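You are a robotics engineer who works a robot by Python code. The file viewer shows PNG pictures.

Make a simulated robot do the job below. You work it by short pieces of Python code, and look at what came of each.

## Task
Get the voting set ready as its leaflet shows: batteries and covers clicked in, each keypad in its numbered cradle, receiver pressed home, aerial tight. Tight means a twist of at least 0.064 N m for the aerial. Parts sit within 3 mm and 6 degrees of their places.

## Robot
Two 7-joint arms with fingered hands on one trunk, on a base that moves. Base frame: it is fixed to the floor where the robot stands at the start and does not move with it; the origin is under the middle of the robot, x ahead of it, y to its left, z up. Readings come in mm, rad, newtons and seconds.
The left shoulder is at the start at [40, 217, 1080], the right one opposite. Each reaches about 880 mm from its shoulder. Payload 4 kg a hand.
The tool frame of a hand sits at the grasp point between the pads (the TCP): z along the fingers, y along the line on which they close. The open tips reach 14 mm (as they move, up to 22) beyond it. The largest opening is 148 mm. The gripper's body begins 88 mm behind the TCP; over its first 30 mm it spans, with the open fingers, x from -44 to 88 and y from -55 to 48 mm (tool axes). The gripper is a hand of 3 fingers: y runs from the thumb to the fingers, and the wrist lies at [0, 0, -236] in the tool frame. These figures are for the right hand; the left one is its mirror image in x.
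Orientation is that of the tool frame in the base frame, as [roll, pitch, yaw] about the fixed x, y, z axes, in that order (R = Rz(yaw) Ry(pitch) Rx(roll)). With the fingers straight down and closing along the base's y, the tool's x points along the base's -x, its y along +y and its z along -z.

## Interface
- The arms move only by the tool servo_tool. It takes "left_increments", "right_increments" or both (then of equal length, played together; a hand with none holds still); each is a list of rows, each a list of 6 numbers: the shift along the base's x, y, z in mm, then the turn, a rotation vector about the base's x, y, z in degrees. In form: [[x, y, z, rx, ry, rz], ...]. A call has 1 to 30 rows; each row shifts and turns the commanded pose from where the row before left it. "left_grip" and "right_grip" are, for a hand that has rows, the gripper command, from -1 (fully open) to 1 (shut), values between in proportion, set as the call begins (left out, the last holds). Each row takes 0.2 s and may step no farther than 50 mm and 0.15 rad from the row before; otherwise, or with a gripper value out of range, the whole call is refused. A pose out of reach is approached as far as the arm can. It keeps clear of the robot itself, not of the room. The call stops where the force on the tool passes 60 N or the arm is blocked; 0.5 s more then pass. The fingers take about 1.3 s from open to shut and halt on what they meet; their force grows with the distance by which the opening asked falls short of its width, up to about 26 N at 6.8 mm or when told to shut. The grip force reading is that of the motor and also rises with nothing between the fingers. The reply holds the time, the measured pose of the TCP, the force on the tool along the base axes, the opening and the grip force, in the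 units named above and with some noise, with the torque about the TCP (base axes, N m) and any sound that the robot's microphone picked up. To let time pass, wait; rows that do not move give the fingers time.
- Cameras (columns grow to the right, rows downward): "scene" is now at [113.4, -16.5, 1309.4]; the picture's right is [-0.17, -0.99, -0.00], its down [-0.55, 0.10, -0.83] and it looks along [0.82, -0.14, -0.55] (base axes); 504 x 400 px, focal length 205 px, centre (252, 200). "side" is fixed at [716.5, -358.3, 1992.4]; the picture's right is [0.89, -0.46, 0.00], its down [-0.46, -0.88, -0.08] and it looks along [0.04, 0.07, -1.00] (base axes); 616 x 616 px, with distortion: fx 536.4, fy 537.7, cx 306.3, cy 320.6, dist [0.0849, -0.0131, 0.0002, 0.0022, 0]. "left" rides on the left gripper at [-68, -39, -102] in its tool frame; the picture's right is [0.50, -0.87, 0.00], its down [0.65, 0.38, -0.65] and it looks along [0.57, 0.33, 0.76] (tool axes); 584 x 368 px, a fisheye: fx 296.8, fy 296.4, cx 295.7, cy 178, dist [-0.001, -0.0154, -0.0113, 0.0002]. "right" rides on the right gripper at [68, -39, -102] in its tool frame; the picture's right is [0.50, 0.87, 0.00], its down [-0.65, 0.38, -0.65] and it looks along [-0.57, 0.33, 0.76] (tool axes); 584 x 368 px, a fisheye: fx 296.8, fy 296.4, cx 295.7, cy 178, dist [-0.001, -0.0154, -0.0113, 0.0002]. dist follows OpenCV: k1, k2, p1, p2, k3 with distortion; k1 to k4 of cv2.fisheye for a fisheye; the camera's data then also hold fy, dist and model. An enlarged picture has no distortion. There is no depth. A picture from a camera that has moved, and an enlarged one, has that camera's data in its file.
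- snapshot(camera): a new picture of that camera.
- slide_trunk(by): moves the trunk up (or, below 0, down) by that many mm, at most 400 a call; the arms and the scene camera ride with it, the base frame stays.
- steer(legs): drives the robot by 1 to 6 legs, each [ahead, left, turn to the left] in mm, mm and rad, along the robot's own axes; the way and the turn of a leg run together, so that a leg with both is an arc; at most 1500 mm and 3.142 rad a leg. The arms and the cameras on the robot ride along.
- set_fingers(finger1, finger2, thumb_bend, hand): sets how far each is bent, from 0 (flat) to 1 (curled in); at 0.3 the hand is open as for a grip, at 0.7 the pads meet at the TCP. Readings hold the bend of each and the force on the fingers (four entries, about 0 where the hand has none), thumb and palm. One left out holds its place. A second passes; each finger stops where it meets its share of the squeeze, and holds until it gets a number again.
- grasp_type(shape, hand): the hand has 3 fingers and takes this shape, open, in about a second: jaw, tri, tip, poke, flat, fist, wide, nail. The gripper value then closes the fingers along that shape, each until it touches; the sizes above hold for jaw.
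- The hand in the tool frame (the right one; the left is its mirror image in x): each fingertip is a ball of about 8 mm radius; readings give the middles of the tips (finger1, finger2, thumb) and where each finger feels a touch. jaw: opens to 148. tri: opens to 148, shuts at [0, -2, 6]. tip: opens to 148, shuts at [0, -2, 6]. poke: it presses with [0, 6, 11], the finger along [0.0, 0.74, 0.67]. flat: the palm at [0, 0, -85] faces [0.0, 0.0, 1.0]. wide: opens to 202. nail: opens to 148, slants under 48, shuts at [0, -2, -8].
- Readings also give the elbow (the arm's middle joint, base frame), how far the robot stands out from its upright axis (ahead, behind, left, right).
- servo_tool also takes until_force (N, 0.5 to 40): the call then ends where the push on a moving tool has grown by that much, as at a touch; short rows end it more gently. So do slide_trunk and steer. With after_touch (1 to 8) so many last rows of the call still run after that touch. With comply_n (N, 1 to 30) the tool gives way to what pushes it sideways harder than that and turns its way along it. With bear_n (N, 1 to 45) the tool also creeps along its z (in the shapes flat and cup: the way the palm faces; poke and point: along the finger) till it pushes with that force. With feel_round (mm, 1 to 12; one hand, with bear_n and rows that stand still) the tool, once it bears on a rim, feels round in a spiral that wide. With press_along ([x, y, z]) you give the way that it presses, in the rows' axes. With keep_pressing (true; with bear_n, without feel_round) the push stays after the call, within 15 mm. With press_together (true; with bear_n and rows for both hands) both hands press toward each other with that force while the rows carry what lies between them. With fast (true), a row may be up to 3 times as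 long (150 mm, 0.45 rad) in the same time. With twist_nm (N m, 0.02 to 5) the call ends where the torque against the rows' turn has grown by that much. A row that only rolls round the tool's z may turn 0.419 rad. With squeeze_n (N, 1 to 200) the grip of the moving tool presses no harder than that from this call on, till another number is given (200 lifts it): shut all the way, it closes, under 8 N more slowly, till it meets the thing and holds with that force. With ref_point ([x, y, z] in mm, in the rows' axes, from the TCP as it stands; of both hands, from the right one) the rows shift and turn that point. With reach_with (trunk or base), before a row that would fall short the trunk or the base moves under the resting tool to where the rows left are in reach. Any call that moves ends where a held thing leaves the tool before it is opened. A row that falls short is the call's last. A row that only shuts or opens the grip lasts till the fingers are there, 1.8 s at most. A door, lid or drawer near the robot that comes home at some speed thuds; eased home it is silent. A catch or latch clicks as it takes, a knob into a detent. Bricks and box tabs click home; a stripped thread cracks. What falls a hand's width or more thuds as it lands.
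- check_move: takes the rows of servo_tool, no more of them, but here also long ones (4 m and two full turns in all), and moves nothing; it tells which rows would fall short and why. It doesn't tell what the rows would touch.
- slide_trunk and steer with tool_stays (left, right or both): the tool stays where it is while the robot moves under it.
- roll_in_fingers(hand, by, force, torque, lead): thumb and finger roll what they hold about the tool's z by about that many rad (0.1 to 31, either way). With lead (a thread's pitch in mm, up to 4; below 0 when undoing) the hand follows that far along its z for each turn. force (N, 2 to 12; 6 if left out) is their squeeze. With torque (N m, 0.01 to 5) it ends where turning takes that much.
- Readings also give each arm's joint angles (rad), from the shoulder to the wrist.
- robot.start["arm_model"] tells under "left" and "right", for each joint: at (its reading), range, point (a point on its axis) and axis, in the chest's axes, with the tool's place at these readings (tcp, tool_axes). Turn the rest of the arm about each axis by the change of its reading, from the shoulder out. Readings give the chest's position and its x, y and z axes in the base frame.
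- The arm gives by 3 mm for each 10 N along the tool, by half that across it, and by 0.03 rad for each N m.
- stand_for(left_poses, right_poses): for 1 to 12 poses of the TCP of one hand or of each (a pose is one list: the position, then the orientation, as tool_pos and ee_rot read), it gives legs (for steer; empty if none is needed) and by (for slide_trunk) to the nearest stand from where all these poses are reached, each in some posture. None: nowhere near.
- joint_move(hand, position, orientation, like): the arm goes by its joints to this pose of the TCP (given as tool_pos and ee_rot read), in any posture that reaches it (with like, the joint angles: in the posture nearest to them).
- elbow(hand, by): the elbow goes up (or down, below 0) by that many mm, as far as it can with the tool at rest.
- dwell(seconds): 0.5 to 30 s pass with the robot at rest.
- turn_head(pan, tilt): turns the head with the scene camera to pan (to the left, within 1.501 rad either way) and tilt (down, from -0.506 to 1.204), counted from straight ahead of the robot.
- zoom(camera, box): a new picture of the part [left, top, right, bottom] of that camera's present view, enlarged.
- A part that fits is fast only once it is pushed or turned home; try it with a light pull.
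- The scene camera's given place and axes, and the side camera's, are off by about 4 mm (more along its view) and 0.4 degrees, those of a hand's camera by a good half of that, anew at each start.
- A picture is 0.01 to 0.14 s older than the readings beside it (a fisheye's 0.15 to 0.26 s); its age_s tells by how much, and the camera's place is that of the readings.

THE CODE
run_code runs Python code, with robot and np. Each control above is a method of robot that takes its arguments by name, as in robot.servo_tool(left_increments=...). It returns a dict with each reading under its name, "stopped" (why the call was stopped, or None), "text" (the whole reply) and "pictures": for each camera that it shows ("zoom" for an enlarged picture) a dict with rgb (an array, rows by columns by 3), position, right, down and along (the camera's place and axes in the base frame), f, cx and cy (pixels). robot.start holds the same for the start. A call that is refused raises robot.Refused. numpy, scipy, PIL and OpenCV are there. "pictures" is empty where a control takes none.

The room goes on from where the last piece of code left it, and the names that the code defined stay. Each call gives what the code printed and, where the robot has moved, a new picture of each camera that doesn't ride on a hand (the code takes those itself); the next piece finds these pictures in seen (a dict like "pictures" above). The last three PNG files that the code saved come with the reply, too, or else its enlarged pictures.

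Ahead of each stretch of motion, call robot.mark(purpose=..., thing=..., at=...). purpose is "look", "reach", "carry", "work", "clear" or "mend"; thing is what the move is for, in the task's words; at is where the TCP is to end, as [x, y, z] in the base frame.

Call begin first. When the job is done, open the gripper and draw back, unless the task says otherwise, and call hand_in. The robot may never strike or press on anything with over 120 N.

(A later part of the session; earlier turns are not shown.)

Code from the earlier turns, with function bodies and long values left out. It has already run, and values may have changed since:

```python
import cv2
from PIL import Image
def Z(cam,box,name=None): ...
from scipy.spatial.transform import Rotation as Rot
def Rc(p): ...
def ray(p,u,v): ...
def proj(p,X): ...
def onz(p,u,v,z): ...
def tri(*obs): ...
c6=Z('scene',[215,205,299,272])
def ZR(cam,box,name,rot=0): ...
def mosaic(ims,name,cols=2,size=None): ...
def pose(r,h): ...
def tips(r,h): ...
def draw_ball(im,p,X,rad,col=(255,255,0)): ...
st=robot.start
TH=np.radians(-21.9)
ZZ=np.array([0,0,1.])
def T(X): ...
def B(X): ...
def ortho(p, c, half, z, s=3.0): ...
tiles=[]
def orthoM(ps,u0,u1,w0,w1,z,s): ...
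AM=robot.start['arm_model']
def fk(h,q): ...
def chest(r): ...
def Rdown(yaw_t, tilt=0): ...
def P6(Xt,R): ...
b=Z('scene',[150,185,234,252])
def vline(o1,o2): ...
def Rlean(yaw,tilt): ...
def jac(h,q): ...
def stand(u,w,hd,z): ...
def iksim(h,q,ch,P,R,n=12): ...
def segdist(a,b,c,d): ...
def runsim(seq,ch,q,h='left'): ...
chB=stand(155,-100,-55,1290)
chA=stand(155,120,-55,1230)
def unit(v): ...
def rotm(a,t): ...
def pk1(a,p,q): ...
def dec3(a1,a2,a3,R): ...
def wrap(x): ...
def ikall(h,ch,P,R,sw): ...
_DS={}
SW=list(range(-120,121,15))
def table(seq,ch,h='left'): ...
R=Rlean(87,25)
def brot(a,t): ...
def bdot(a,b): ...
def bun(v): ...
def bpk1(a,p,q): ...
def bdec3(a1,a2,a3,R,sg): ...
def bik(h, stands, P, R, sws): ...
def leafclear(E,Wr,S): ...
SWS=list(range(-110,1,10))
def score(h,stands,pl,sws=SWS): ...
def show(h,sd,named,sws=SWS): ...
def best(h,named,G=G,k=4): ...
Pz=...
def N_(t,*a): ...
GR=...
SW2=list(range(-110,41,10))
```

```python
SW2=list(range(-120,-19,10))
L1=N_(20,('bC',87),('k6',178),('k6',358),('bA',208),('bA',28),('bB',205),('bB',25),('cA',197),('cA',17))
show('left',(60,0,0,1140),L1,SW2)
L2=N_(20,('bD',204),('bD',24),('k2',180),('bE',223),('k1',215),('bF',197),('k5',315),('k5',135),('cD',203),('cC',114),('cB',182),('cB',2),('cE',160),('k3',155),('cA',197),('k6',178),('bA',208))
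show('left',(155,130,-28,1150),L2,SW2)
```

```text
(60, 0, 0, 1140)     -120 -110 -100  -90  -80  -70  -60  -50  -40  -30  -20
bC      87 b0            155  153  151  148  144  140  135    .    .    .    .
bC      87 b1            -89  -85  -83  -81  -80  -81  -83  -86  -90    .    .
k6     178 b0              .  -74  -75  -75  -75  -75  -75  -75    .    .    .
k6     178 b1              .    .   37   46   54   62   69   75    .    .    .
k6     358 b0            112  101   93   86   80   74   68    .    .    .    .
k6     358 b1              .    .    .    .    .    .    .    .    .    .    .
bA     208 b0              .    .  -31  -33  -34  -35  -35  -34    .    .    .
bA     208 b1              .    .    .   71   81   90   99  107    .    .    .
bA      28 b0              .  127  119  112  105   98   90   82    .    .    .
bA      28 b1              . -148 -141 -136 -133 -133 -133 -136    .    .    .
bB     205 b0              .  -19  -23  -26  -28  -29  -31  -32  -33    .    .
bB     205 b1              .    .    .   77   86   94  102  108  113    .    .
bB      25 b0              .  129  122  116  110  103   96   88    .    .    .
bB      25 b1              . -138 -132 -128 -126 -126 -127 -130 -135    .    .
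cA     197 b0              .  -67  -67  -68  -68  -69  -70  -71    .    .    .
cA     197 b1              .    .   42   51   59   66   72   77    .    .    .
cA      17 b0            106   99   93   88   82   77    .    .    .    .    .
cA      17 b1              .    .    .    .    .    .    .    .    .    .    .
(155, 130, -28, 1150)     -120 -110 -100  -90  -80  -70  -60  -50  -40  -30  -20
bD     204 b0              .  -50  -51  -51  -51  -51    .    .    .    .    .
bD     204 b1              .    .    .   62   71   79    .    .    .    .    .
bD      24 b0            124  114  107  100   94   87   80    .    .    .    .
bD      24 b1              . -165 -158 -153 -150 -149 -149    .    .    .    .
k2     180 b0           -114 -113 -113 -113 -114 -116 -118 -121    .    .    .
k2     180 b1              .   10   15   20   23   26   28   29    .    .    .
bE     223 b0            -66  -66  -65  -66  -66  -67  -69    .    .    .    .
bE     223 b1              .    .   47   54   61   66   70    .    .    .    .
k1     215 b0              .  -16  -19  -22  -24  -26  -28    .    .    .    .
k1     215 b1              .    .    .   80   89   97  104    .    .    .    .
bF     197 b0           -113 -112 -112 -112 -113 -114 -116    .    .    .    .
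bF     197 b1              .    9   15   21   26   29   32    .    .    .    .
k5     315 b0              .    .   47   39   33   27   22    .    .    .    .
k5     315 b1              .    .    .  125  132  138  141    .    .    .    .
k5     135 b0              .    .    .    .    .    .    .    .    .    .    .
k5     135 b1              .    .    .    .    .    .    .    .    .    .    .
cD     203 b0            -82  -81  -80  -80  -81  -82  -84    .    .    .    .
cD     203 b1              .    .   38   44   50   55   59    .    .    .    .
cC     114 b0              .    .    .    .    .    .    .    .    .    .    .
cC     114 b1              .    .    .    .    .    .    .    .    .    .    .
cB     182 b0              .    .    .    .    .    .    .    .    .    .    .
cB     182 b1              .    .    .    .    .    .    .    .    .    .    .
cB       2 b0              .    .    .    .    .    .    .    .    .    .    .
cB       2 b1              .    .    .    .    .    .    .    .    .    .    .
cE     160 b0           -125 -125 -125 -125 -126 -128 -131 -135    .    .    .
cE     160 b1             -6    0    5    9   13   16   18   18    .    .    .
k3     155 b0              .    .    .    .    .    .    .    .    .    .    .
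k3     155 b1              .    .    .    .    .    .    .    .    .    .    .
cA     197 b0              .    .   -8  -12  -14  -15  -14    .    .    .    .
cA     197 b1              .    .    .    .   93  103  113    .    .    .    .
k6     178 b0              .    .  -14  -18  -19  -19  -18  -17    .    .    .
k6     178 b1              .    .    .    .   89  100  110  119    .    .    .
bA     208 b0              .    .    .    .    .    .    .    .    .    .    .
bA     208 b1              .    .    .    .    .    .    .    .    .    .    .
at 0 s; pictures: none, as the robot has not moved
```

```python
G=np.array([(u,w,hd,z) for u in (40,80,120,160) for w in range(-400,251,40) for hd in (10,0,-10,-20,-30,-40,-50) for z in (1080,1130,1180,1230,1280,1330)],float)
SWS=list(range(-110,-19,10))
allp={}
for n,y in [('bC',87),('k6',178),('cA',197),('bA',208),('bB',205),('bD',204),('k5',315),('k5',135),('cB',2),('cB',182),('bE',223),('k1',215),('cD',203),('bF',197),('k2',180),('cC',114),('cC',294),('k3',155),('cE',160),('k4',155),('cF',202),('bD',24),('bA',28),('bB',25)]:
    m,q=score('left',G,[(Pz[n],y,20)],SWS)[0]; allp[(n,y)]=(m>0.12).sum(1)
def grp(keys,b=1,k=5):
    c=np.stack([allp[x][:,b] for x in keys]); v=c.min(0)+0.05*c.mean(0); o=np.argsort(-v)[:k]
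    print([x[0] for x in keys]); [print('   ',G[i].astype(int).tolist(),c[:,i]) for i in o]
grp([('bC',87),('k6',178),('cA',197),('bA',208),('bB',205)])
grp([('bC',87),('k6',178),('cA',197),('bA',208),('bB',205),('k1',215),('bD',204)])
grp([('bD',204),('k5',315),('bE',223),('k1',215),('cD',203),('bF',197),('k2',180)])
grp([('bD',204),('k5',315),('bE',223),('k1',215),('cD',203),('bF',197),('k2',180),('cB',182)])
grp([('bD',204),('k5',315),('bE',223),('k1',215),('cD',203),('bF',197),('k2',180),('cE',160),('k3',155)])
grp([('cC',114),('k2',180),('k1',215),('bF',197),('bE',223)])
grp([('cB',182),('k5',135),('bD',24)])
grp([('cB',182),('k5',135),('bC',87)])
grp([('cB',182),('k5',315),('bD',204)])
grp([('k4',155),('cF',202)])
grp([('k4',155),('cF',202),('k3',155)])
```

```text
['bC', 'k6', 'cA', 'bA', 'bB']
    [160, 240, -20, 1080] [8 7 6 7 7]
    [160, 40, 10, 1080] [8 8 6 6 7]
    [120, 80, 10, 1080] [8 8 6 7 6]
    [120, 40, 10, 1080] [8 7 7 6 7]
    [80, 40, 10, 1130] [8 7 7 6 7]
['bC', 'k6', 'cA', 'bA', 'bB', 'k1', 'bD']
    [80, 40, 10, 1080] [8 7 7 6 7 7 8]
    [80, 0, 10, 1080] [8 7 7 6 7 7 7]
    [80, 40, 10, 1130] [8 7 7 6 7 7 7]
    [120, 80, 10, 1080] [8 8 6 7 6 7 7]
    [120, 40, 10, 1080] [8 7 7 6 7 7 6]
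['bD', 'k5', 'bE', 'k1', 'cD', 'bF', 'k2']
    [120, 120, -30, 1230] [4 5 6 4 6 7 8]
    [160, 120, -20, 1180] [4 5 6 5 6 7 7]
    [160, 80, -20, 1230] [4 5 6 4 6 7 7]
    [160, 80, -20, 1180] [4 4 6 5 6 7 7]
    [120, 160, -30, 1180] [4 4 6 5 6 6 7]
['bD', 'k5', 'bE', 'k1', 'cD', 'bF', 'k2', 'cB']
    [160, 40, -40, 1330] [ 2  6  8  2  7 10  8  3]
    [160, 0, -30, 1280] [3 6 7 2 7 9 8 3]
    [160, 80, -40, 1330] [2 6 7 3 7 9 8 2]
    [160, 0, -20, 1180] [3 5 6 4 7 7 7 2]
    [120, 40, -40, 1230] [2 5 6 3 7 8 7 2]
['bD', 'k5', 'bE', 'k1', 'cD', 'bF', 'k2', 'cE', 'k3']
    [160, 40, -30, 1230] [3 4 6 3 6 7 7 7 8]
    [160, 80, -30, 1180] [3 4 5 3 5 6 7 7 7]
    [160, -40, -20, 1080] [3 4 5 3 6 6 7 6 7]
    [160, 0, -40, 1280] [ 2  4  7  2  6 10  7  7  8]
    [160, 0, -30, 1230] [2 5 6 3 6 8 7 7 7]
['cC', 'k2', 'k1', 'bF', 'bE']
    [160, 160, -50, 1230] [8 5 2 2 2]
    [160, 120, -50, 1180] [7 5 1 2 2]
    [160, 120, -40, 1080] [6 5 3 1 1]
    [160, 160, -50, 1180] [4 5 2 1 1]
    [120, 120, -50, 1330] [ 0  9  3 10  8]
['cB', 'k5', 'bD']
    [120, -40, -20, 1180] [4 6 8]
    [160, -120, -20, 1180] [4 6 7]
    [160, -80, -40, 1330] [ 3 10  5]
    [160, -120, -20, 1130] [3 4 6]
    [120, -40, -20, 1130] [3 5 4]
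['cB', 'k5', 'bC']
    [40, 80, -30, 1330] [8 9 7]
    [160, -40, -10, 1330] [8 9 7]
    [80, 40, -20, 1330] [8 9 7]
    [120, -40, -30, 1330] [ 7 10  7]
    [120, 0, -20, 1330] [8 9 7]
['cB', 'k5', 'bD']
    [160, 0, -20, 1330] [7 8 5]
    [160, -40, -30, 1330] [5 8 5]
    [160, 0, -20, 1280] [5 7 5]
    [160, -40, -20, 1280] [5 7 5]
    [120, 0, -40, 1330] [4 9 5]
['k4', 'cF']
    [160, -200, -50, 1330] [6 6]
    [160, -160, -50, 1330] [6 6]
    [160, -360, -50, 1330] [6 6]
    [160, -240, -50, 1330] [6 6]
    [160, -280, -50, 1330] [6 5]
['k4', 'cF', 'k3']
    [160, -240, -50, 1330] [ 6  6 10]
    [160, -200, -50, 1330] [6 6 9]
    [160, -160, -50, 1330] [6 6 9]
    [160, -280, -50, 1330] [6 5 8]
    [160, -240, -40, 1280] [5 4 8]
at 0 s; pictures: none, as the robot has not moved
```

```python
from scipy.interpolate import PchipInterpolator, CubicSpline
from scipy.spatial.transform import Slerp
for i in range(3):
    p=robot.snapshot(camera='left')['pictures']['left']; print(p['position'],np.array(p['right'])*1000,np.array(p['along'])*1000,p['age_s'])
LAST=dict(st); LOG=[]
def upd(r,show=True,h='left'):
    LAST.update({k:v for k,v in r.items() if k!='pictures'}); LOG.append({k:v for k,v in r.items() if k!='pictures'})
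    if show: rep(r,h)
    return r
STD=set(st.keys())
def rep(r,h='left'):
    P,R=pose(LAST,h); zt=T(-R[:,2]); yt=T(R[:,1])
    print('t',LAST['time'],'stop',r.get('stopped'),'|',h,'tcp',T(P),'y-heading %.1f tilt %.1f'%(np.degrees(np.arctan2(yt[1],yt[0]))%360,np.degrees(np.arccos(np.clip(zt[2],-1,1)))),'F',T(LAST[h+'_ft_force']),'w',LAST[h+'_width'],'gf',LAST[h+'_grasp_force'])
    print('   q',LAST[h+'_joint angles'],'elb',T(LAST[h+'_elbow']).round(),'bend',LAST[h+'_bend'],'ff',LAST[h+'_finger forces'],'tips',LAST[h+'_fingertips'])
    ex={k:v for k,v in r.items() if k not in STD}
    if ex: print('   extra',ex)
# ---- obstacles (table frame): boxes (centre, half sizes, heading, pitch) and capsules
OB={}
def box(n,u,w,hd,l0,l1,hw,z0,z1):
    a=np.radians(hd); R=Rot.from_euler('z',a).as_matrix(); OB[n]=(np.array([u,w,(z0+z1)/2])+R@np.array([(l0+l1)/2,0,0]),np.array([(l1-l0)/2,hw,(z1-z0)/2]),R)
ZT=820.
HEAD=dict(k6=358,k1=35,k5=315,k2=180,k3=155,k4=155); YEL=dict(bA=208,bB=205,bC=267,bD=204,bE=43,bF=197); CAX=dict(cA=17,cB=2,cC=114,cD=23,cE=160,cF=22)
def kbox(k,u,w,hd,cover=False):
    box(k+'h',u,w,hd,25.7,72,26,ZT,ZT+22); box(k+'e',u,w,hd,-30,-25.7,26,ZT,ZT+22); box(k+'f',u,w,hd,-26,26,26,ZT,ZT+(22 if cover else 5))
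    box(k+'p1',u,w,hd,17.5,26,23,ZT,ZT+13); box(k+'p2',u,w,hd,-26,-17.5,23,ZT,ZT+13)
for k,hd in HEAD.items(): kbox(k,*Pz[k][:2],hd)
for k,hd in YEL.items(): box(k,*Pz[k][:2],hd,-25,25,7,ZT,ZT+14)
for k,hd in CAX.items(): box(k,*Pz[k][:2],hd,-25,25,26,ZT,ZT+18)
box('aerial',686,225,0,-7,7,7,ZT,932); box('recv',687,323,0,-7,7,13,ZT,867)
box('dock',830,-183,0,-40,40,257,ZT,ZT+36); box('rail',1007,30,0,-5,5,480,ZT,840); box('wall',1168,0,0,-100,100,2000,0,3000); box('lwall',500,730,0,-1500,1500,100,0,3000)
box('sill',1107,-701,0,-100,100,600,865,905); box('lfoot',640,-235,2,-100,100,205,ZT,824); box('table',745,30,0,-285,285,565,0,ZT)
OB['leaf']=(np.array([618,-235,950.]),np.array([3,206,150.]),Rot.from_euler('z',2,degrees=True).as_matrix()@Rot.from_euler('y',29,degrees=True).as_matrix())
def tipz(r): return 6+8*np.sin(np.pi*np.clip((r-8)/74,0,1))
def handsph(h,rs):
    sx=-1 if h=='left' else 1; S=[]
    for d,r in zip([(sx*.866,.5),(-sx*.866,.5),(0,-1)],rs):
        d=np.array(d); z=tipz(r); c=r+2.5
        S+= [(*(d*c),z-2.5,10.5),(*(d*c),z-12,10.5)]
        for s in np.linspace(0.12,1,7): S.append((*(d*(c+(36-c)*s+(10 if r<60 else 3)*np.sin(np.pi*s))),z-14+(-88-z+14)*s,11.5))
        S.append((*(d*28),-106,22))
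    S+=[(0,0,z,46) for z in (-130,-160,-190)]+[(0,0,-236,68),(sx*74,-42,-110,23),(sx*62,-36,-140,16)]
    return np.array(S)
def sdist(X,ob):
    c,hs,R=ob; q=np.abs((X-c)@R)-hs; return np.linalg.norm(np.maximum(q,0),axis=-1)+np.minimum(q.max(-1),0)
def clear(h,poses,rs,skip=(),lim=12,extra=None):
    S=handsph(h,rs)
    if extra is not None: S=np.vstack([S,extra])
    X=np.array([T(P+S[:,:3]@R.T) for P,R in poses]); out={}
    for n,ob in OB.items():
        if any(n.startswith(s) for s in skip): continue
        d=sdist(X,ob)-S[:,3]; i=np.unravel_index(np.argmin(d),d.shape)
        if d[i]<(lim if n not in('leaf','aerial','wall','lwall','recv','sill') else 35): out[n]=(round(float(d[i]),1),int(i[0]),int(i[1]))
    return out
def plan(P0,R0,wps,v=38,w=0.13,n=None,ease=True):
    # wps: list of (P,R) in the base frame; smooth path, eased speed
    Ps=np.array([P0]+[p for p,_ in wps]); Rs=Rot.from_matrix(np.array([R0]+[r for _,r in wps]))
    seg=np.maximum(np.maximum(np.linalg.norm(np.diff(Ps,axis=0),axis=1)/v,(Rs[1:]*Rs[:-1].inv()).magnitude()/w),0.05)
    t=np.r_[0,np.cumsum(seg)]; f=PchipInterpolator(t,Ps); sl=Slerp(t,Rs)
    tt=np.linspace(0,t[-1],400); Pd=f(tt); Rd=sl(tt)
    c=np.r_[0,np.cumsum(np.maximum(np.linalg.norm(np.diff(Pd,axis=0),axis=1)/v,(Rd[1:]*Rd[:-1].inv()).magnitude()/w)+1e-9)]
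    N=n or max(2,int(np.ceil(c[-1]+(1.6 if ease else 0))))
    wt=np.ones(N)
    if ease and N>=3: wt[0]=0.5; wt[-1]=0.35
    if ease and N>=6: wt[1]=0.85; wt[-2]=0.7
    ts=np.interp(np.cumsum(wt)/wt.sum()*c[-1],c,tt); ts=np.clip(ts,0,t[-1])
    return [(f(x),sl(x).as_matrix()) for x in ts]
def rows(P0,R0,poses):
    out=[]
    for P,R in poses:
        out.append([float(x) for x in np.r_[P-P0,np.degrees(Rot.from_matrix(R@R0.T).as_rotvec())]]); P0,R0=P,R
    return out
def dense(P0,R0,poses,k=3):
    o=[]
    for P,R in poses:
        rv=Rot.from_matrix(R@R0.T).as_rotvec()
        o+=[(P0+(P-P0)*s,Rot.from_rotvec(rv*s).as_matrix()@R0) for s in np.arange(1,k+1)/k]; P0,R0=P,R
    return o
def at(x,yaw,tilt,pt=(0,10,9)):
    R=Rlean(yaw,tilt); return B(x)-R@np.array(pt,float),R
def robot_t(r=None):
    x,y,a=(r or LAST)['robot x, y, heading']; t=T([x,y,0]); return t[0],t[1],np.degrees(a-TH)
def leg(u,w,hd):
    u0,w0,h0=robot_t(); da=np.radians(hd-h0); d=Rot.from_euler('z',-h0,degrees=True).apply([u-u0,w-w0,0])[:2]
    if abs(da)>1e-4:
        A=np.array([[np.sin(da),-(1-np.cos(da))],[1-np.cos(da),np.sin(da)]])/da; d=np.linalg.solve(A,d)
    return [float(d[0]),float(d[1]),float(da)]
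print(leg(80,40,10))
```

```text
[ 553.1   53.4 1178.9] [-499.3 -866.5   -0.4] [-566.4  326.8 -756.6] 0.164
[ 553.1   53.4 1178.9] [-499.3 -866.5   -0.4] [-566.4  326.8 -756.6] 0.164
[ 553.1   53.4 1178.9] [-499.3 -866.5   -0.4] [-566.4  326.8 -756.6] 0.164
[88.89358913011561, 15.327408659916099, -0.20669418098732517]
at 0 s; pictures: none, as the robot has not moved
```

```python
robot.mark(purpose='reach',thing='battery for keypad 6',at=[float(x) for x in B([685,29,835])])
r=upd(robot.steer(legs=[leg(80,40,10)]))
print(r['text'][:1500]); print(robot_t())
p=robot.snapshot(camera='left')['pictures']['left']; Image.fromarray(p['rgb']).save('a.png')
```

```text
t 2.2 stop None | left tcp [ 539.41  217.49 1076.7 ] y-heading 100.5 tilt 0.2 F [-0.48  0.13  0.5 ] w 148.0 gf 0.1
   q [2.131, 0.393, -1.684, 1.508, -1.787, 2.112, -1.173] elb [ 352.  423. 1263.] bend [0.3, 0.3, 0.3] ff [0.0, 0.0, 0.0, 0.1, 0.0, 0.0] tips [[-70.4, 41.3, 6.1], [70.4, 41.4, 6.3], [-0.2, -81.9, 6.0]]
time: 2.2
left_tool_pos: [581.6, 0.6, 1076.7]
left_ee_rot: [3.139, -0.001, 2.942]
left_ft_force: [-0.4, 0.3, 0.5]
left_ft_torque: [0.01, 0.03, -0.03]
left_width: 148.0
left_grasp_force: 0.1
left_shape: jaw
left_bend: [0.3, 0.3, 0.3]
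left_finger forces: [0.0, 0.0, 0.0, 0.1, 0.0, 0.0]
left_fingertips: [[-70.4, 41.3, 6.1], [70.4, 41.4, 6.3], [-0.2, -81.9, 6.0]]
left_joint angles: [2.131, 0.393, -1.684, 1.508, -1.787, 2.112, -1.173]
left_elbow: [484.6, 260.9, 1263.0]
right_tool_pos: [365.4, -402.7, 1121.2]
right_ee_rot: [3.138, -0.002, 2.94]
right_ft_force: [0.7, 0.4, 0.0]
right_ft_torque: [0.01, 0.01, 0.01]
right_width: 147.9
right_grasp_force: 0.2
right_shape: jaw
right_bend: [0.3, 0.3, 0.3]
right_finger forces: [0.1, 0.0, 0.0, 0.1, 0.0, 0.0]
right_fingertips: [[70.8, 41.3, 6.8], [-71.3, 40.5, 6.3], [0.1, -82.3, 5.3]]
right_joint angles: [-0.045, 2.503, 0.241, 1.871, -1.159, 1.712, 1.419]
right_elbow: [86.2, -429.3, 1376.5]
trunk travel left (down, up): [-250.0, 256.0]
robot x, y, heading: [88.8, 4.3, -0.204]
stands out: [579.0, 276.0, 397.0, 507.0]
chest position: [92.4, 4.6, 1078.9]
chest axes: [[0.9796, -0.2011, -0.0039], [0.2011, 0.9796, 0.0009], [0.0037, -0.0016, 1.0]]
head pan, tilt: [-0.173, 0.583]
(np.float64(80.78801188114811), np.float64(37.111010984497184), np.float64(10.211660979331207))
at 2 s; pictures: scene, side, a.png
```

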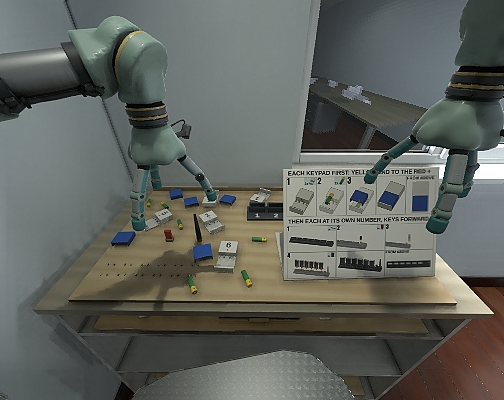

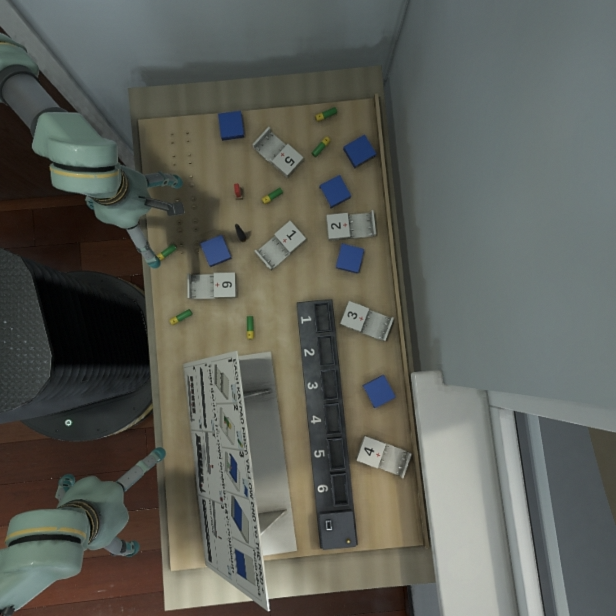

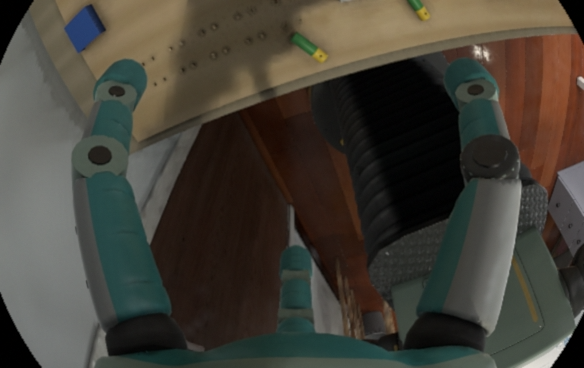

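```python
def gripval(r): return float(1-2*(2*(r-8))/148)
def bend(r): return float(0.3+0.4*(82-r)/74)
def prep(h,wps,rs,skip=(),extra=None,chk=True,start=None,**kw):
    P0,R0=start or pose(LAST,h); ps=plan(P0,R0,wps,**kw); rw=rows(P0,R0,ps)
    print(len(rw),'rows; clear',clear(h,dense(P0,R0,ps),rs,skip,extra=extra))
    if chk:
        c=robot.check_move(**{h+'_increments':rw}); print('  chk:',c['text'].split('\n')[0][:400])
    return rw
rw=prep('left',[at((650,110,960),90,14),at((685,42,885),87,20)],(40,40,66))
rw=prep('left',[at((650,110,960),90,14),at((685,42,885),87,20)],(82,82,82))
print(np.array(rw))
```

```text
10 rows; clear {}
  chk: every row is in reach
10 rows; clear {'leaf': (29.8, 20, 21)}
  chk: every row is in reach
[[  7.83 -13.83  -7.93  -1.21   0.36  -0.93]
 [ 12.54 -23.4  -14.4   -2.08   0.61  -1.59]
 [ 13.26 -27.37 -18.36  -2.47   0.73  -1.89]
 [ 11.25 -27.26 -19.81  -2.51   0.74  -1.92]
 [  8.77 -27.16 -21.14  -2.55   0.75  -1.95]
 [  5.79 -27.03 -22.3   -2.58   0.76  -1.98]
 [  3.67 -26.3  -23.6   -1.93   0.81  -1.09]
 [  2.73 -25.09 -25.01  -1.85   0.8   -1.  ]
 [  1.   -17.03 -18.1   -1.28   0.55  -0.7 ]
 [  0.14  -8.39  -9.18  -0.64   0.28  -0.35]]
at 2 s; pictures: scene, side
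```

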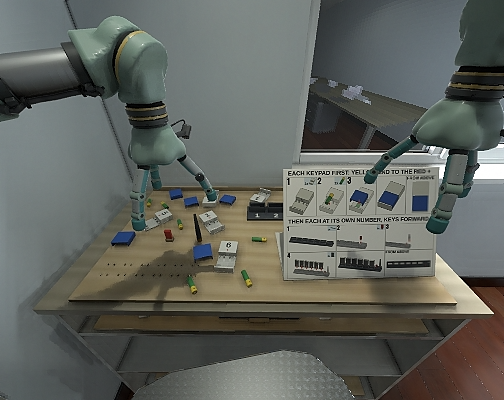

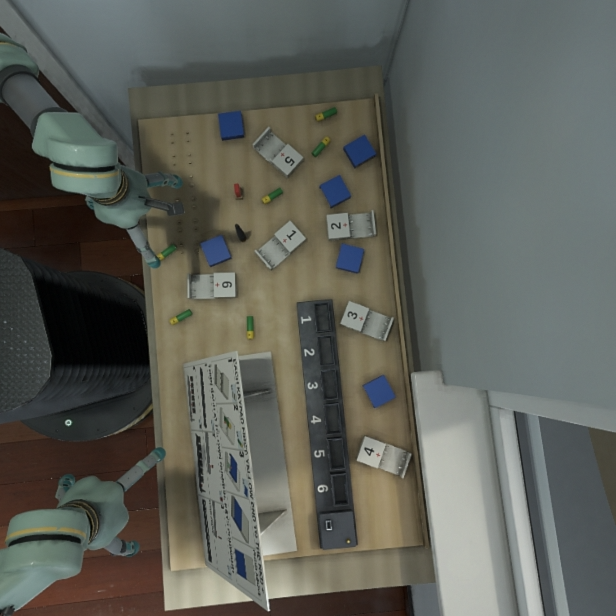

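```python
VIEWS=[]
SIZE=dict(scene=(504,400),side=(616,616),left=(584,368),right=(584,368))
def look(cam,targets,tag=None,store=True):
    # targets: list of (name, table point, radius mm)
    full=robot.snapshot(camera=cam)['pictures'][cam]; out=[]; Wd,Hh=SIZE[cam]
    for n,x,rad in targets:
        X=B(x); d=unit(X-full['position']); a=unit(np.cross(d,[0.3,0.5,0.8])); b=np.cross(d,a)
        q=proj(full,[X+rad*(np.cos(t)*a+np.sin(t)*b) for t in np.linspace(0,6.28,16)])
        bx=[max(0,q[:,0].min()),max(0,q[:,1].min()),min(Wd,q[:,0].max()),min(Hh,q[:,1].max())]
        if bx[2]-bx[0]<12 or bx[3]-bx[1]<12 or d@full['along']<0.3: print('not in view',n); continue
        p=Z(cam,[int(round(v)) for v in bx]); p.update(cam=cam,name=n,t=LAST['time'],tag=tag,state={k:LAST[k] for k in LAST if k.startswith(('left','right'))}); out.append(p)
        if store: VIEWS.append(p)
    return out,full
def tg(n,rad=None):
    x=np.array(Pz[n],float)
    if n[0]=='k': a=np.radians(HEAD[n]); x=x+21*np.array([np.cos(a),np.sin(a),0])
    return (n,x,rad or dict(k=62,b=32,c=42)[n[0]])
v0,_=look('left',[tg('bA'),tg('bB'),tg('cB'),('pegs',(570,340,822),70)],'p0')
vs0,_=look('scene',[tg('k6'),tg('k1'),tg('k2'),tg('k3'),tg('k5'),tg('cB'),tg('cA'),tg('bC')],'s1')
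vside,_=look('side',[tg(n) for n in Pz],'side0')
mosaic(v0,'a.png')
robot.mark(purpose='reach',thing='battery for keypad 6',at=[float(x) for x in at((685,29,828),87,20)[0]])
r=upd(robot.servo_tool(left_increments=rw,left_grip=gripval(66)))
v1,full=look('left',[tg('bC'),tg('k6'),tg('bB'),tg('cA')],'p1')
Image.fromarray(full['rgb']).save('b.png'); mosaic(v1,'c.png')
print(T(at((685,42,885),87,20)[0]))
```

```text
t 4.8 stop None | left tcp [686.35  34.27 895.3 ] y-heading 87.0 tilt 20.0 F [-0.65 -0.8   0.4 ] w 113.8 gf 0.0
   q [1.649, -0.096, -1.592, 0.728, -1.724, 1.698, -1.513] elb [ 445.  261. 1108.] bend [0.39, 0.39, 0.4] ff [0.0, 0.0, 0.0, 0.0, 0.1, 0.0] tips [[-55.8, 32.7, 5.9], [57.4, 32.7, 6.3], [0.0, -64.8, 5.9]]
   extra {"left joints allow a turn about the tool's z of": [1.396, -4.538]}
[684.67  35.69 896.88]
at 5 s; pictures: scene, side, a.png, b.png, c.png
```

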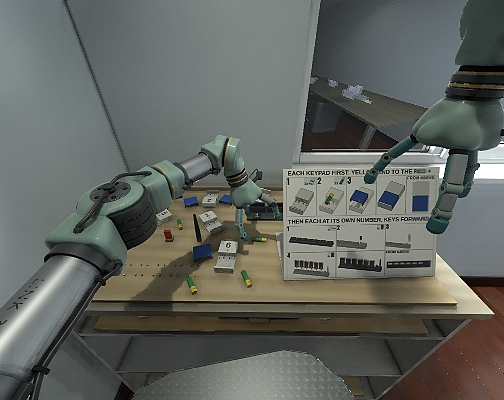

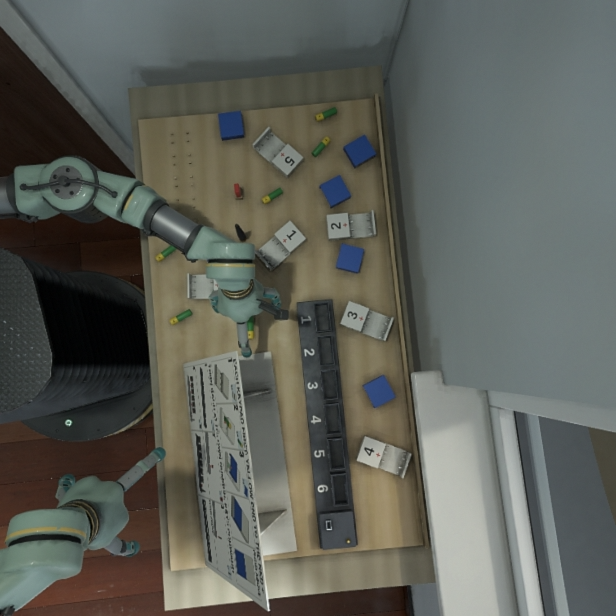

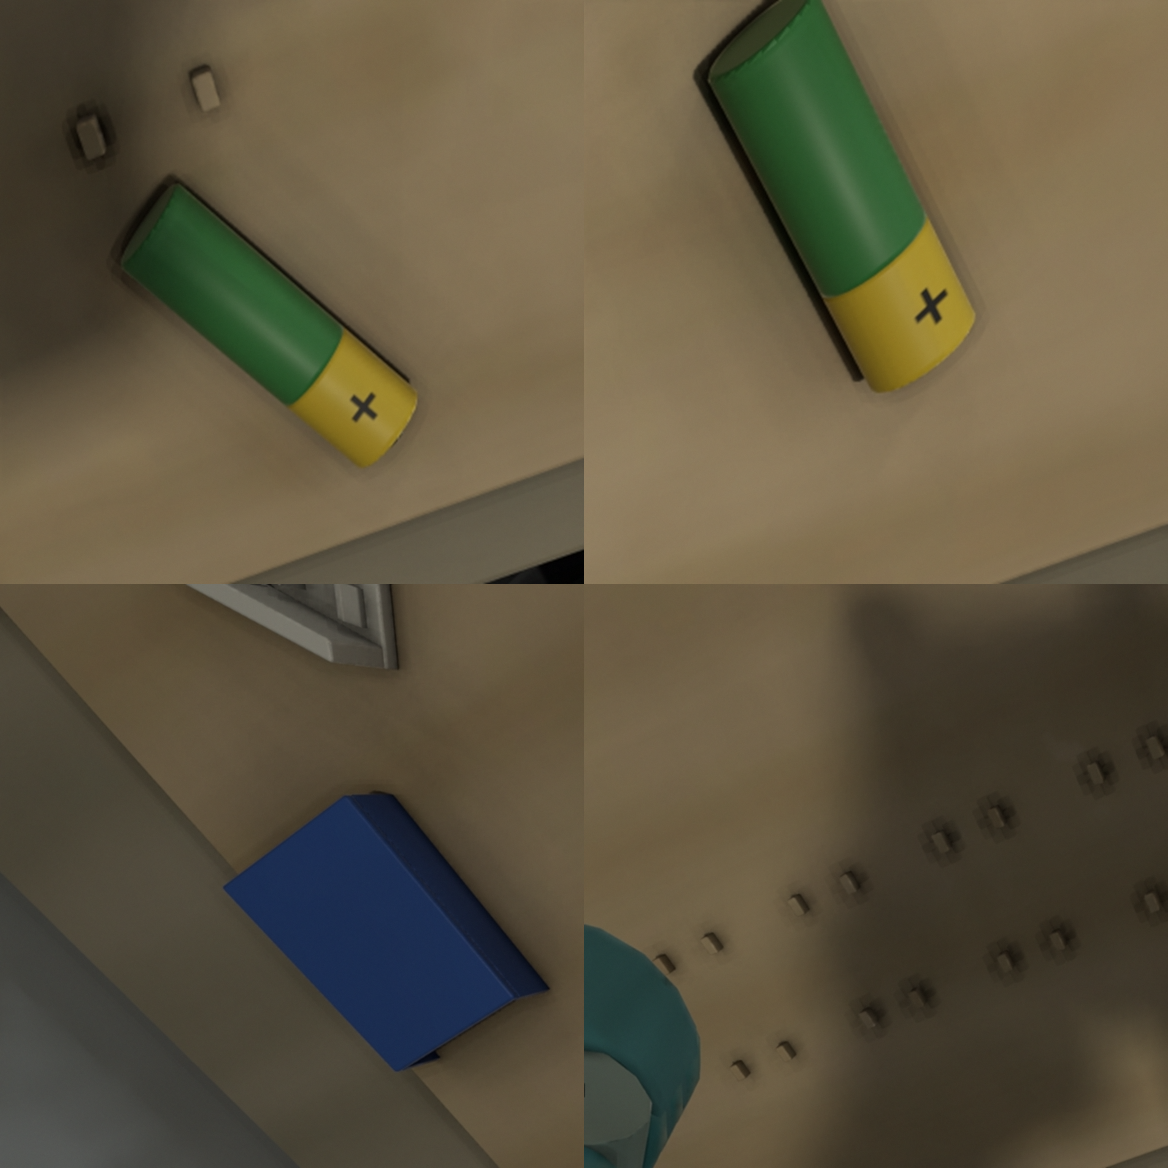

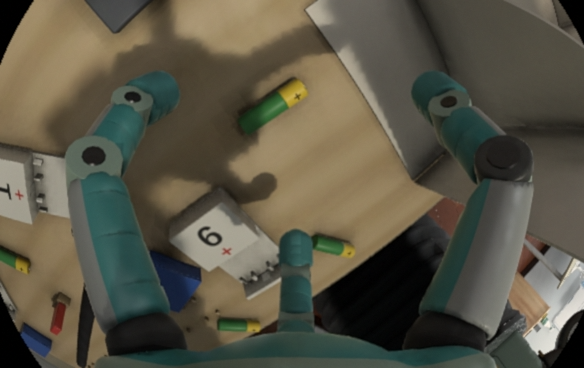

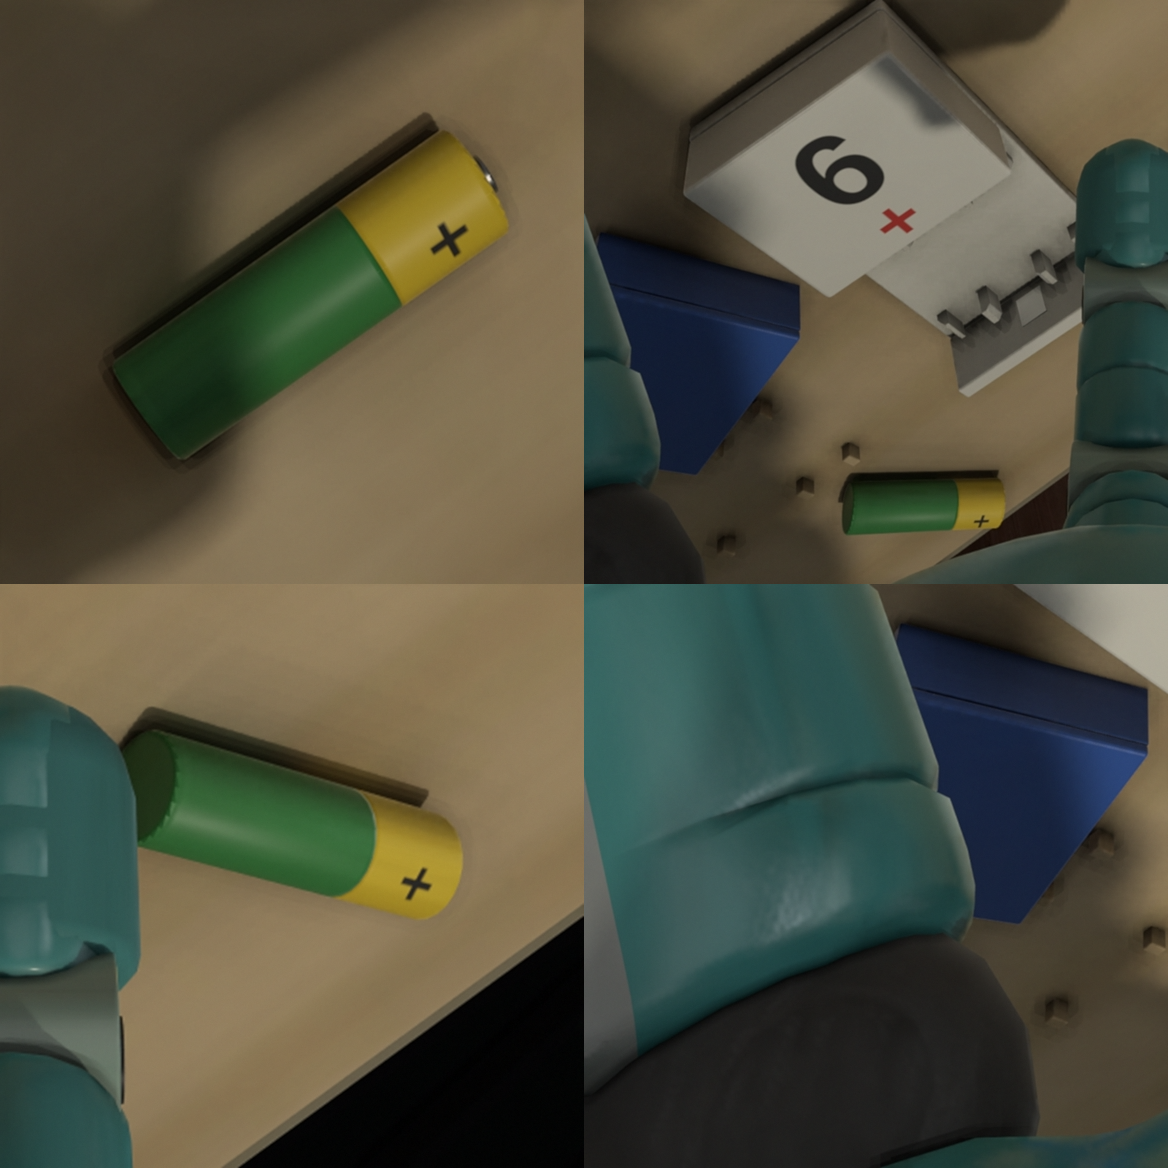

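```python
from scipy.optimize import least_squares
v1b,_=look('left',[tg('bA'),tg('k1'),tg('bD'),tg('k5'),('k6p',(622,129,842),25)],'p1')
CAL={c:np.zeros(6) for c in ['side','scene','left','right']}
def cor(p,cal=None,d=None):
    x=(CAL if cal is None else cal)[p['cam']]
    if d is not None: x=x+d
    R=Rc(p); u_,s_,vt=np.linalg.svd(R); R=u_@vt
    q={k:p[k] for k in ('f','cx','cy','fy','dist','model','rgb') if k in p}
    q['position']=np.array(p['position'])+R.T@x[:3]; R2=Rot.from_rotvec(x[3:]).as_matrix()@R
    q['right'],q['down'],q['along']=R2; return q
PLUS={}
for k in HEAD: a=np.radians(HEAD[k]); PLUS[k]=B(np.array([Pz[k][0]+34*np.cos(a),Pz[k][1]+34*np.sin(a),842]))
for k in YEL: a=np.radians(YEL[k]); PLUS[k]=B(np.array([Pz[k][0]+16*np.cos(a),Pz[k][1]+16*np.sin(a),834]))
def findplus(p,k,tol=9):
    q=cor(p); X=PLUS[k]; dep=(X-q['position'])@q['along']
    if dep<30: return None
    c=proj(q,X)[0]; s=p['f']/dep; im=p['rgb'].astype(np.float32); h,w=im.shape[:2]
    if not(5<c[0]<w-5 and 5<c[1]<h-5): return None
    R_,G_,B_=im[...,0],im[...,1],im[...,2]
    if k[0]=='k':
        sc=(R_-G_)/(R_+G_+1); m=(sc>0.25)&(G_-B_<0.12*R_)
    else:
        y=((R_-B_)/(R_+B_+1)>0.52)&(R_>G_*0.98)&(R_>70); y=cv2.morphologyEx(y.astype(np.uint8),cv2.MORPH_OPEN,np.ones((2,2)))
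        n,lab,stt,cen=cv2.connectedComponentsWithStats(y)
        cand=[i for i in range(1,n) if stt[i,4]>30*s*s and np.linalg.norm(cen[i]-c)<(tol+6)*s]
        if not cand: return None
        i=max(cand,key=lambda i:stt[i,4]); hull=cv2.convexHull(np.argwhere(lab==i)[:,::-1].astype(np.int32)); hm=np.zeros((h,w),np.uint8); cv2.fillConvexPoly(hm,hull,1)
        hm=cv2.erode(hm,np.ones((3,3))); lev=np.median(R_[lab==i]); m=(hm>0)&(R_<0.62*lev)
    n,lab,stt,cen=cv2.connectedComponentsWithStats(m.astype(np.uint8))
    lo,hi=((8,45) if k[0]=='k' else (2.0,16))
    cand=[i for i in range(1,n) if lo*s*s*0.6<stt[i,4]<hi*s*s*2.5 and np.linalg.norm(cen[i]-c)<tol*s*1.3 and stt[i,4]<0.6*stt[i,2]*stt[i,3]]
    if not cand: return None
    return cen[max(cand,key=lambda i:stt[i,4])]
for p,cam,tag in [(a,'scene','s0'),(b,'scene','s0'),(c6,'scene','s0')]:
    p.update(cam=cam,tag=tag,name='x',t=0); VIEWS.append(p)
POBS=[]
def addobs(views,keys=None):
    th=[]
    for p in views:
        for k in keys or PLUS:
            c=findplus(p,k)
            if c is None: continue
            if any(o[0]['tag']==p['tag'] and o[1]==k and o[0]['f']>=p['f'] for o in POBS): continue
            POBS[:]=[o for o in POBS if not(o[0]['tag']==p['tag'] and o[1]==k)]; POBS.append((p,k,c))
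def thumbs(obs,name):
    th=[]
    for p,k,c in obs:
        t=cv2.getRectSubPix(p['rgb'],(90,90),(float(c[0]),float(c[1]))); cv2.circle(t,(45,45),1,(0,255,255),-1); cv2.putText(t,k+' '+p['tag'],(1,10),0,0.35,(255,255,255),1); th.append(t)
    mosaic(th,name,cols=10)
addobs(VIEWS); thumbs(POBS,'a.png'); print(len(POBS))
```

```text
Traceback (most recent call last):
  File "code26", line 36, in <module>
    p.update(cam=cam,tag=tag,name='x',t=0); VIEWS.append(p)
    ^^^^^^^^
AttributeError: 'numpy.float64' object has no attribute 'update'
at 5 s; pictures: 115_zoom.png, 116_zoom.png, 117_zoom.png
```

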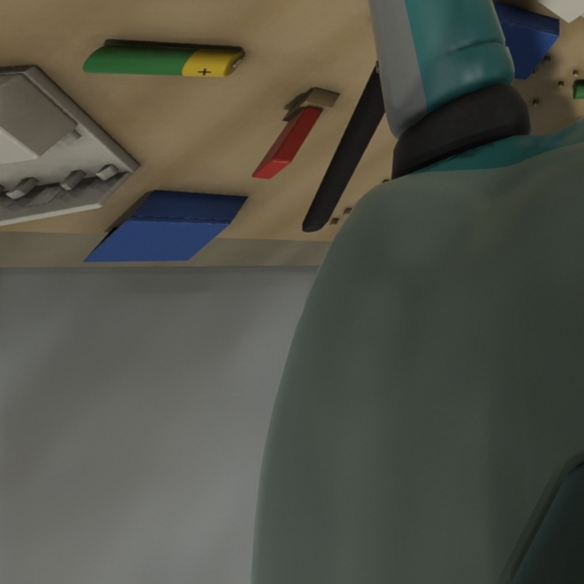

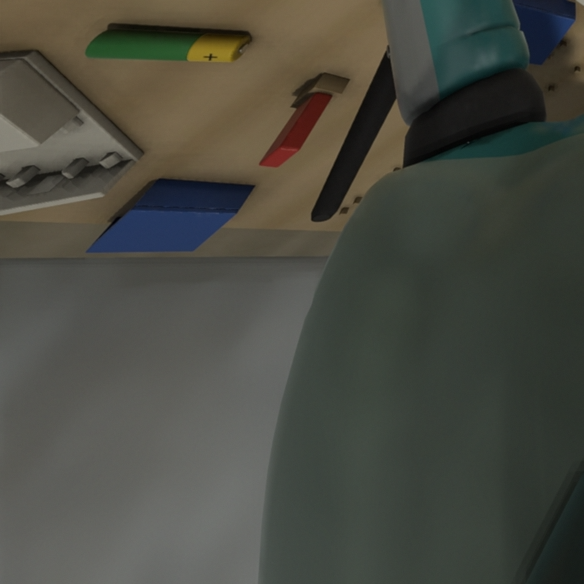

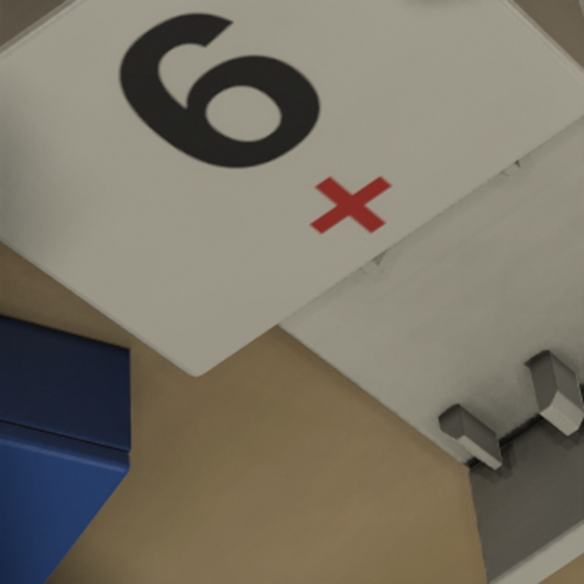

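```python
c6.update(cam='scene',tag='s0',name='x',t=0); VIEWS.append(c6)
POBS=[]
def addobs(views,keys=None):
    for p in views:
        for k in keys or PLUS:
            c=findplus(p,k)
            if c is None: continue
            if any(o[0]['tag']==p['tag'] and o[1]==k and o[0]['f']>=p['f'] for o in POBS): continue
            POBS[:]=[o for o in POBS if not(o[0]['tag']==p['tag'] and o[1]==k)]; POBS.append((p,k,c))
def thumbs(obs,name):
    th=[]
    for p,k,c in obs:
        t=cv2.getRectSubPix(p['rgb'],(90,90),(float(c[0]),float(c[1]))); cv2.circle(t,(45,45),1,(0,255,255),-1); cv2.putText(t,k+' '+p['tag'],(1,10),0,0.35,(255,255,255),1); th.append(t)
    mosaic(th,name,cols=10)
addobs(VIEWS); thumbs(POBS,'a.png'); print(len(POBS))
```

```text
26
at 5 s; pictures: a.png
```

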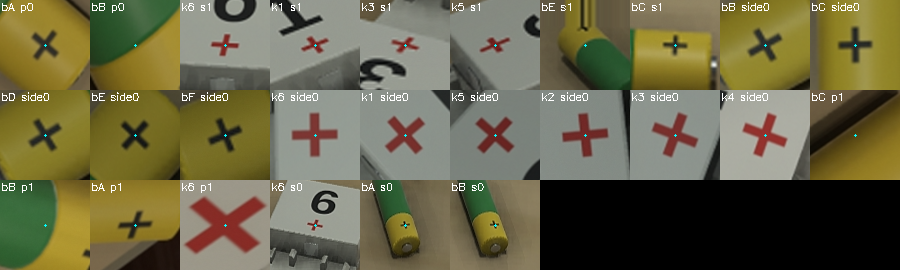

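```python
def findplus(p,k,tol=9):
    q=cor(p); X=PLUS[k]; dep=(X-q['position'])@q['along']
    if dep<30: return None
    c=proj(q,X)[0]; s=p['f']/dep; im=p['rgb'].astype(np.float32); h,w=im.shape[:2]
    if not(5<c[0]<w-5 and 5<c[1]<h-5): return None
    R_,G_,B_=im[...,0],im[...,1],im[...,2]
    if k[0]=='k':
        sc=(R_-G_)/(R_+G_+1); m=(sc>0.25)&(G_-B_<0.12*R_)
    else:
        y=(((R_-B_)/(R_+B_+1)>0.48)&(R_>G_*0.98)&(R_>60)).astype(np.uint8)
        n,lab=cv2.connectedComponents(1-y,connectivity=4); m=np.zeros((h,w),bool)
        for i in range(1,n):
            mm=lab==i
            if 1.5*s*s<mm.sum()<45*s*s and not(mm[0].any() or mm[-1].any() or mm[:,0].any() or mm[:,-1].any()) and np.percentile(R_[mm],20)<70: m|=mm
    n,lab,stt,cen=cv2.connectedComponentsWithStats(m.astype(np.uint8))
    lo,hi=((8,45) if k[0]=='k' else (2.0,16))
    cand=[i for i in range(1,n) if lo*s*s*0.6<stt[i,4]<hi*s*s*2.5 and np.linalg.norm(cen[i]-c)<tol*s*1.3 and stt[i,4]<0.75*stt[i,2]*stt[i,3]]
    if not cand: return None
    return cen[max(cand,key=lambda i:stt[i,4])]
for p in tiles: p.update(cam='side',tag='side0',name='tile',t=0); VIEWS.append(p)
POBS=[]; addobs(VIEWS); thumbs(POBS,'a.png'); print(len(POBS))
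def bundle(verbose=True):
    keys=sorted({o[1] for o in POBS}); tags=sorted({o[0]['tag'] for o in POBS if o[0]['cam']!='side'}); cams=['side','scene','left','right']
    PR=dict(side=[4,4,7,.007,.007,.007],scene=[4,4,7,.007,.007,.007],left=[2.2,2.2,3.5,.004,.004,.004],right=[2.2,2.2,3.5,.004,.004,.004])
    def unp(x):
        cal={c:x[6*i:6*i+6]*PR[c] for i,c in enumerate(cams)}; o=24
        pts={k:PLUS[k]+x[o+3*i:o+3*i+3] for i,k in enumerate(keys)}; o+=3*len(keys)
        ds={t:x[o+6*i:o+6*i+6]*[.3,.3,.3,.001,.001,.001] for i,t in enumerate(tags)}
        return cal,pts,ds,x[-2:]+[842,834]
    def res(x,full=False):
        cal,pts,ds,zz=unp(x); r=[]
        for p,k,c in POBS:
            q=cor(p,cal,ds.get(p['tag'])); dep=np.linalg.norm(pts[k]-q['position']); e=(proj(q,pts[k])[0]-c); sc=p['f']/((pts[k]-q['position'])@q['along'])
            r.append(e/np.hypot(0.5,0.12*sc) if not full else e/sc)
        if full: return r
        return np.concatenate(r+[x[:24],x[24+3*len(keys):-2],[(pts[k][2]-zz[0 if k[0]=='k' else 1])/0.1 for k in keys],x[24:24+3*len(keys)]/50,[(zz[0]-zz[1]-8)/2]])
    so=least_squares(res,np.zeros(24+3*len(keys)+6*len(tags)+2),loss='soft_l1',f_scale=2); cal,pts,ds,zz=unp(so.x)
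    sd=np.sqrt(np.diag(np.linalg.inv(so.jac.T@so.jac)))
    if verbose:
        for i,c in enumerate(cams): print(c,cal[c][:3],np.degrees(cal[c][3:]),'+-',sd[6*i:6*i+3]*PR[c][:3])
        print('z',zz,sd[-2:],'cost',so.cost); print({k:T(v).round(1).tolist() for k,v in pts.items()}); print([(o[1],o[0]['tag'],e.round(2).tolist()) for o,e in zip(POBS,res(so.x,True))])
    return cal,pts,zz
cal,pts,zz=bundle()
```

```text
19
side [-0.63  1.13 -0.38] [ 0.06 -0.02 -0.01] +- [3.61 3.42 5.66]
scene [-1.84  1.26 -4.35] [0.08 0.22 0.03] +- [2.53 2.88 3.37]
left [-0.33  2.44 -2.58] [ 0.04 -0.05 -0.71] +- [2.   2.25 2.6 ]
right [-0.  0.  0.] [-0.  0.  0.] +- [2.2 2.2 3.5]
z [839.6  830.82] [3.12 3.19] cost 6.035235284757106
{'bA': [500.2, 198.1, 830.8], 'bB': [519.9, 58.0, 830.8], 'bD': [744.2, 305.3, 830.8], 'bE': [889.5, 424.0, 830.8], 'bF': [879.1, 478.6, 830.8], 'k1': [776.8, 207.9, 839.6], 'k2': [911.3, 229.4, 839.6], 'k3': [925.4, 22.5, 839.6], 'k4': [929.8, -265.6, 839.6], 'k5': [789.8, 397.9, 839.6], 'k6': [622.7, 125.3, 839.6]}
[('bB', 'p0', [0.02, 0.01]), ('k6', 's1', [0.01, 0.05]), ('k1', 's1', [0.05, -0.06]), ('k3', 's1', [-0.04, 0.01]), ('k5', 's1', [-0.1, -0.0]), ('bF', 's1', [0.08, 0.01]), ('bD', 'side0', [0.0, -0.0]), ('bE', 'side0', [-0.0, 0.0]), ('bF', 'side0', [-0.02, -0.04]), ('k6', 'side0', [0.02, -0.01]), ('k1', 'side0', [-0.03, -0.03]), ('k5', 'side0', [0.03, 0.06]), ('k2', 'side0', [0.0, -0.0]), ('k3', 'side0', [0.0, 0.02]), ('k4', 'side0', [0.0, -0.0]), ('bB', 'p1', [-0.02, 0.0]), ('k6', 'p1', [-0.0, -0.0]), ('k6', 's0', [0.03, -0.02]), ('bA', 's0', [-0.0, -0.0])]
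at 5 s; pictures: a.png
```

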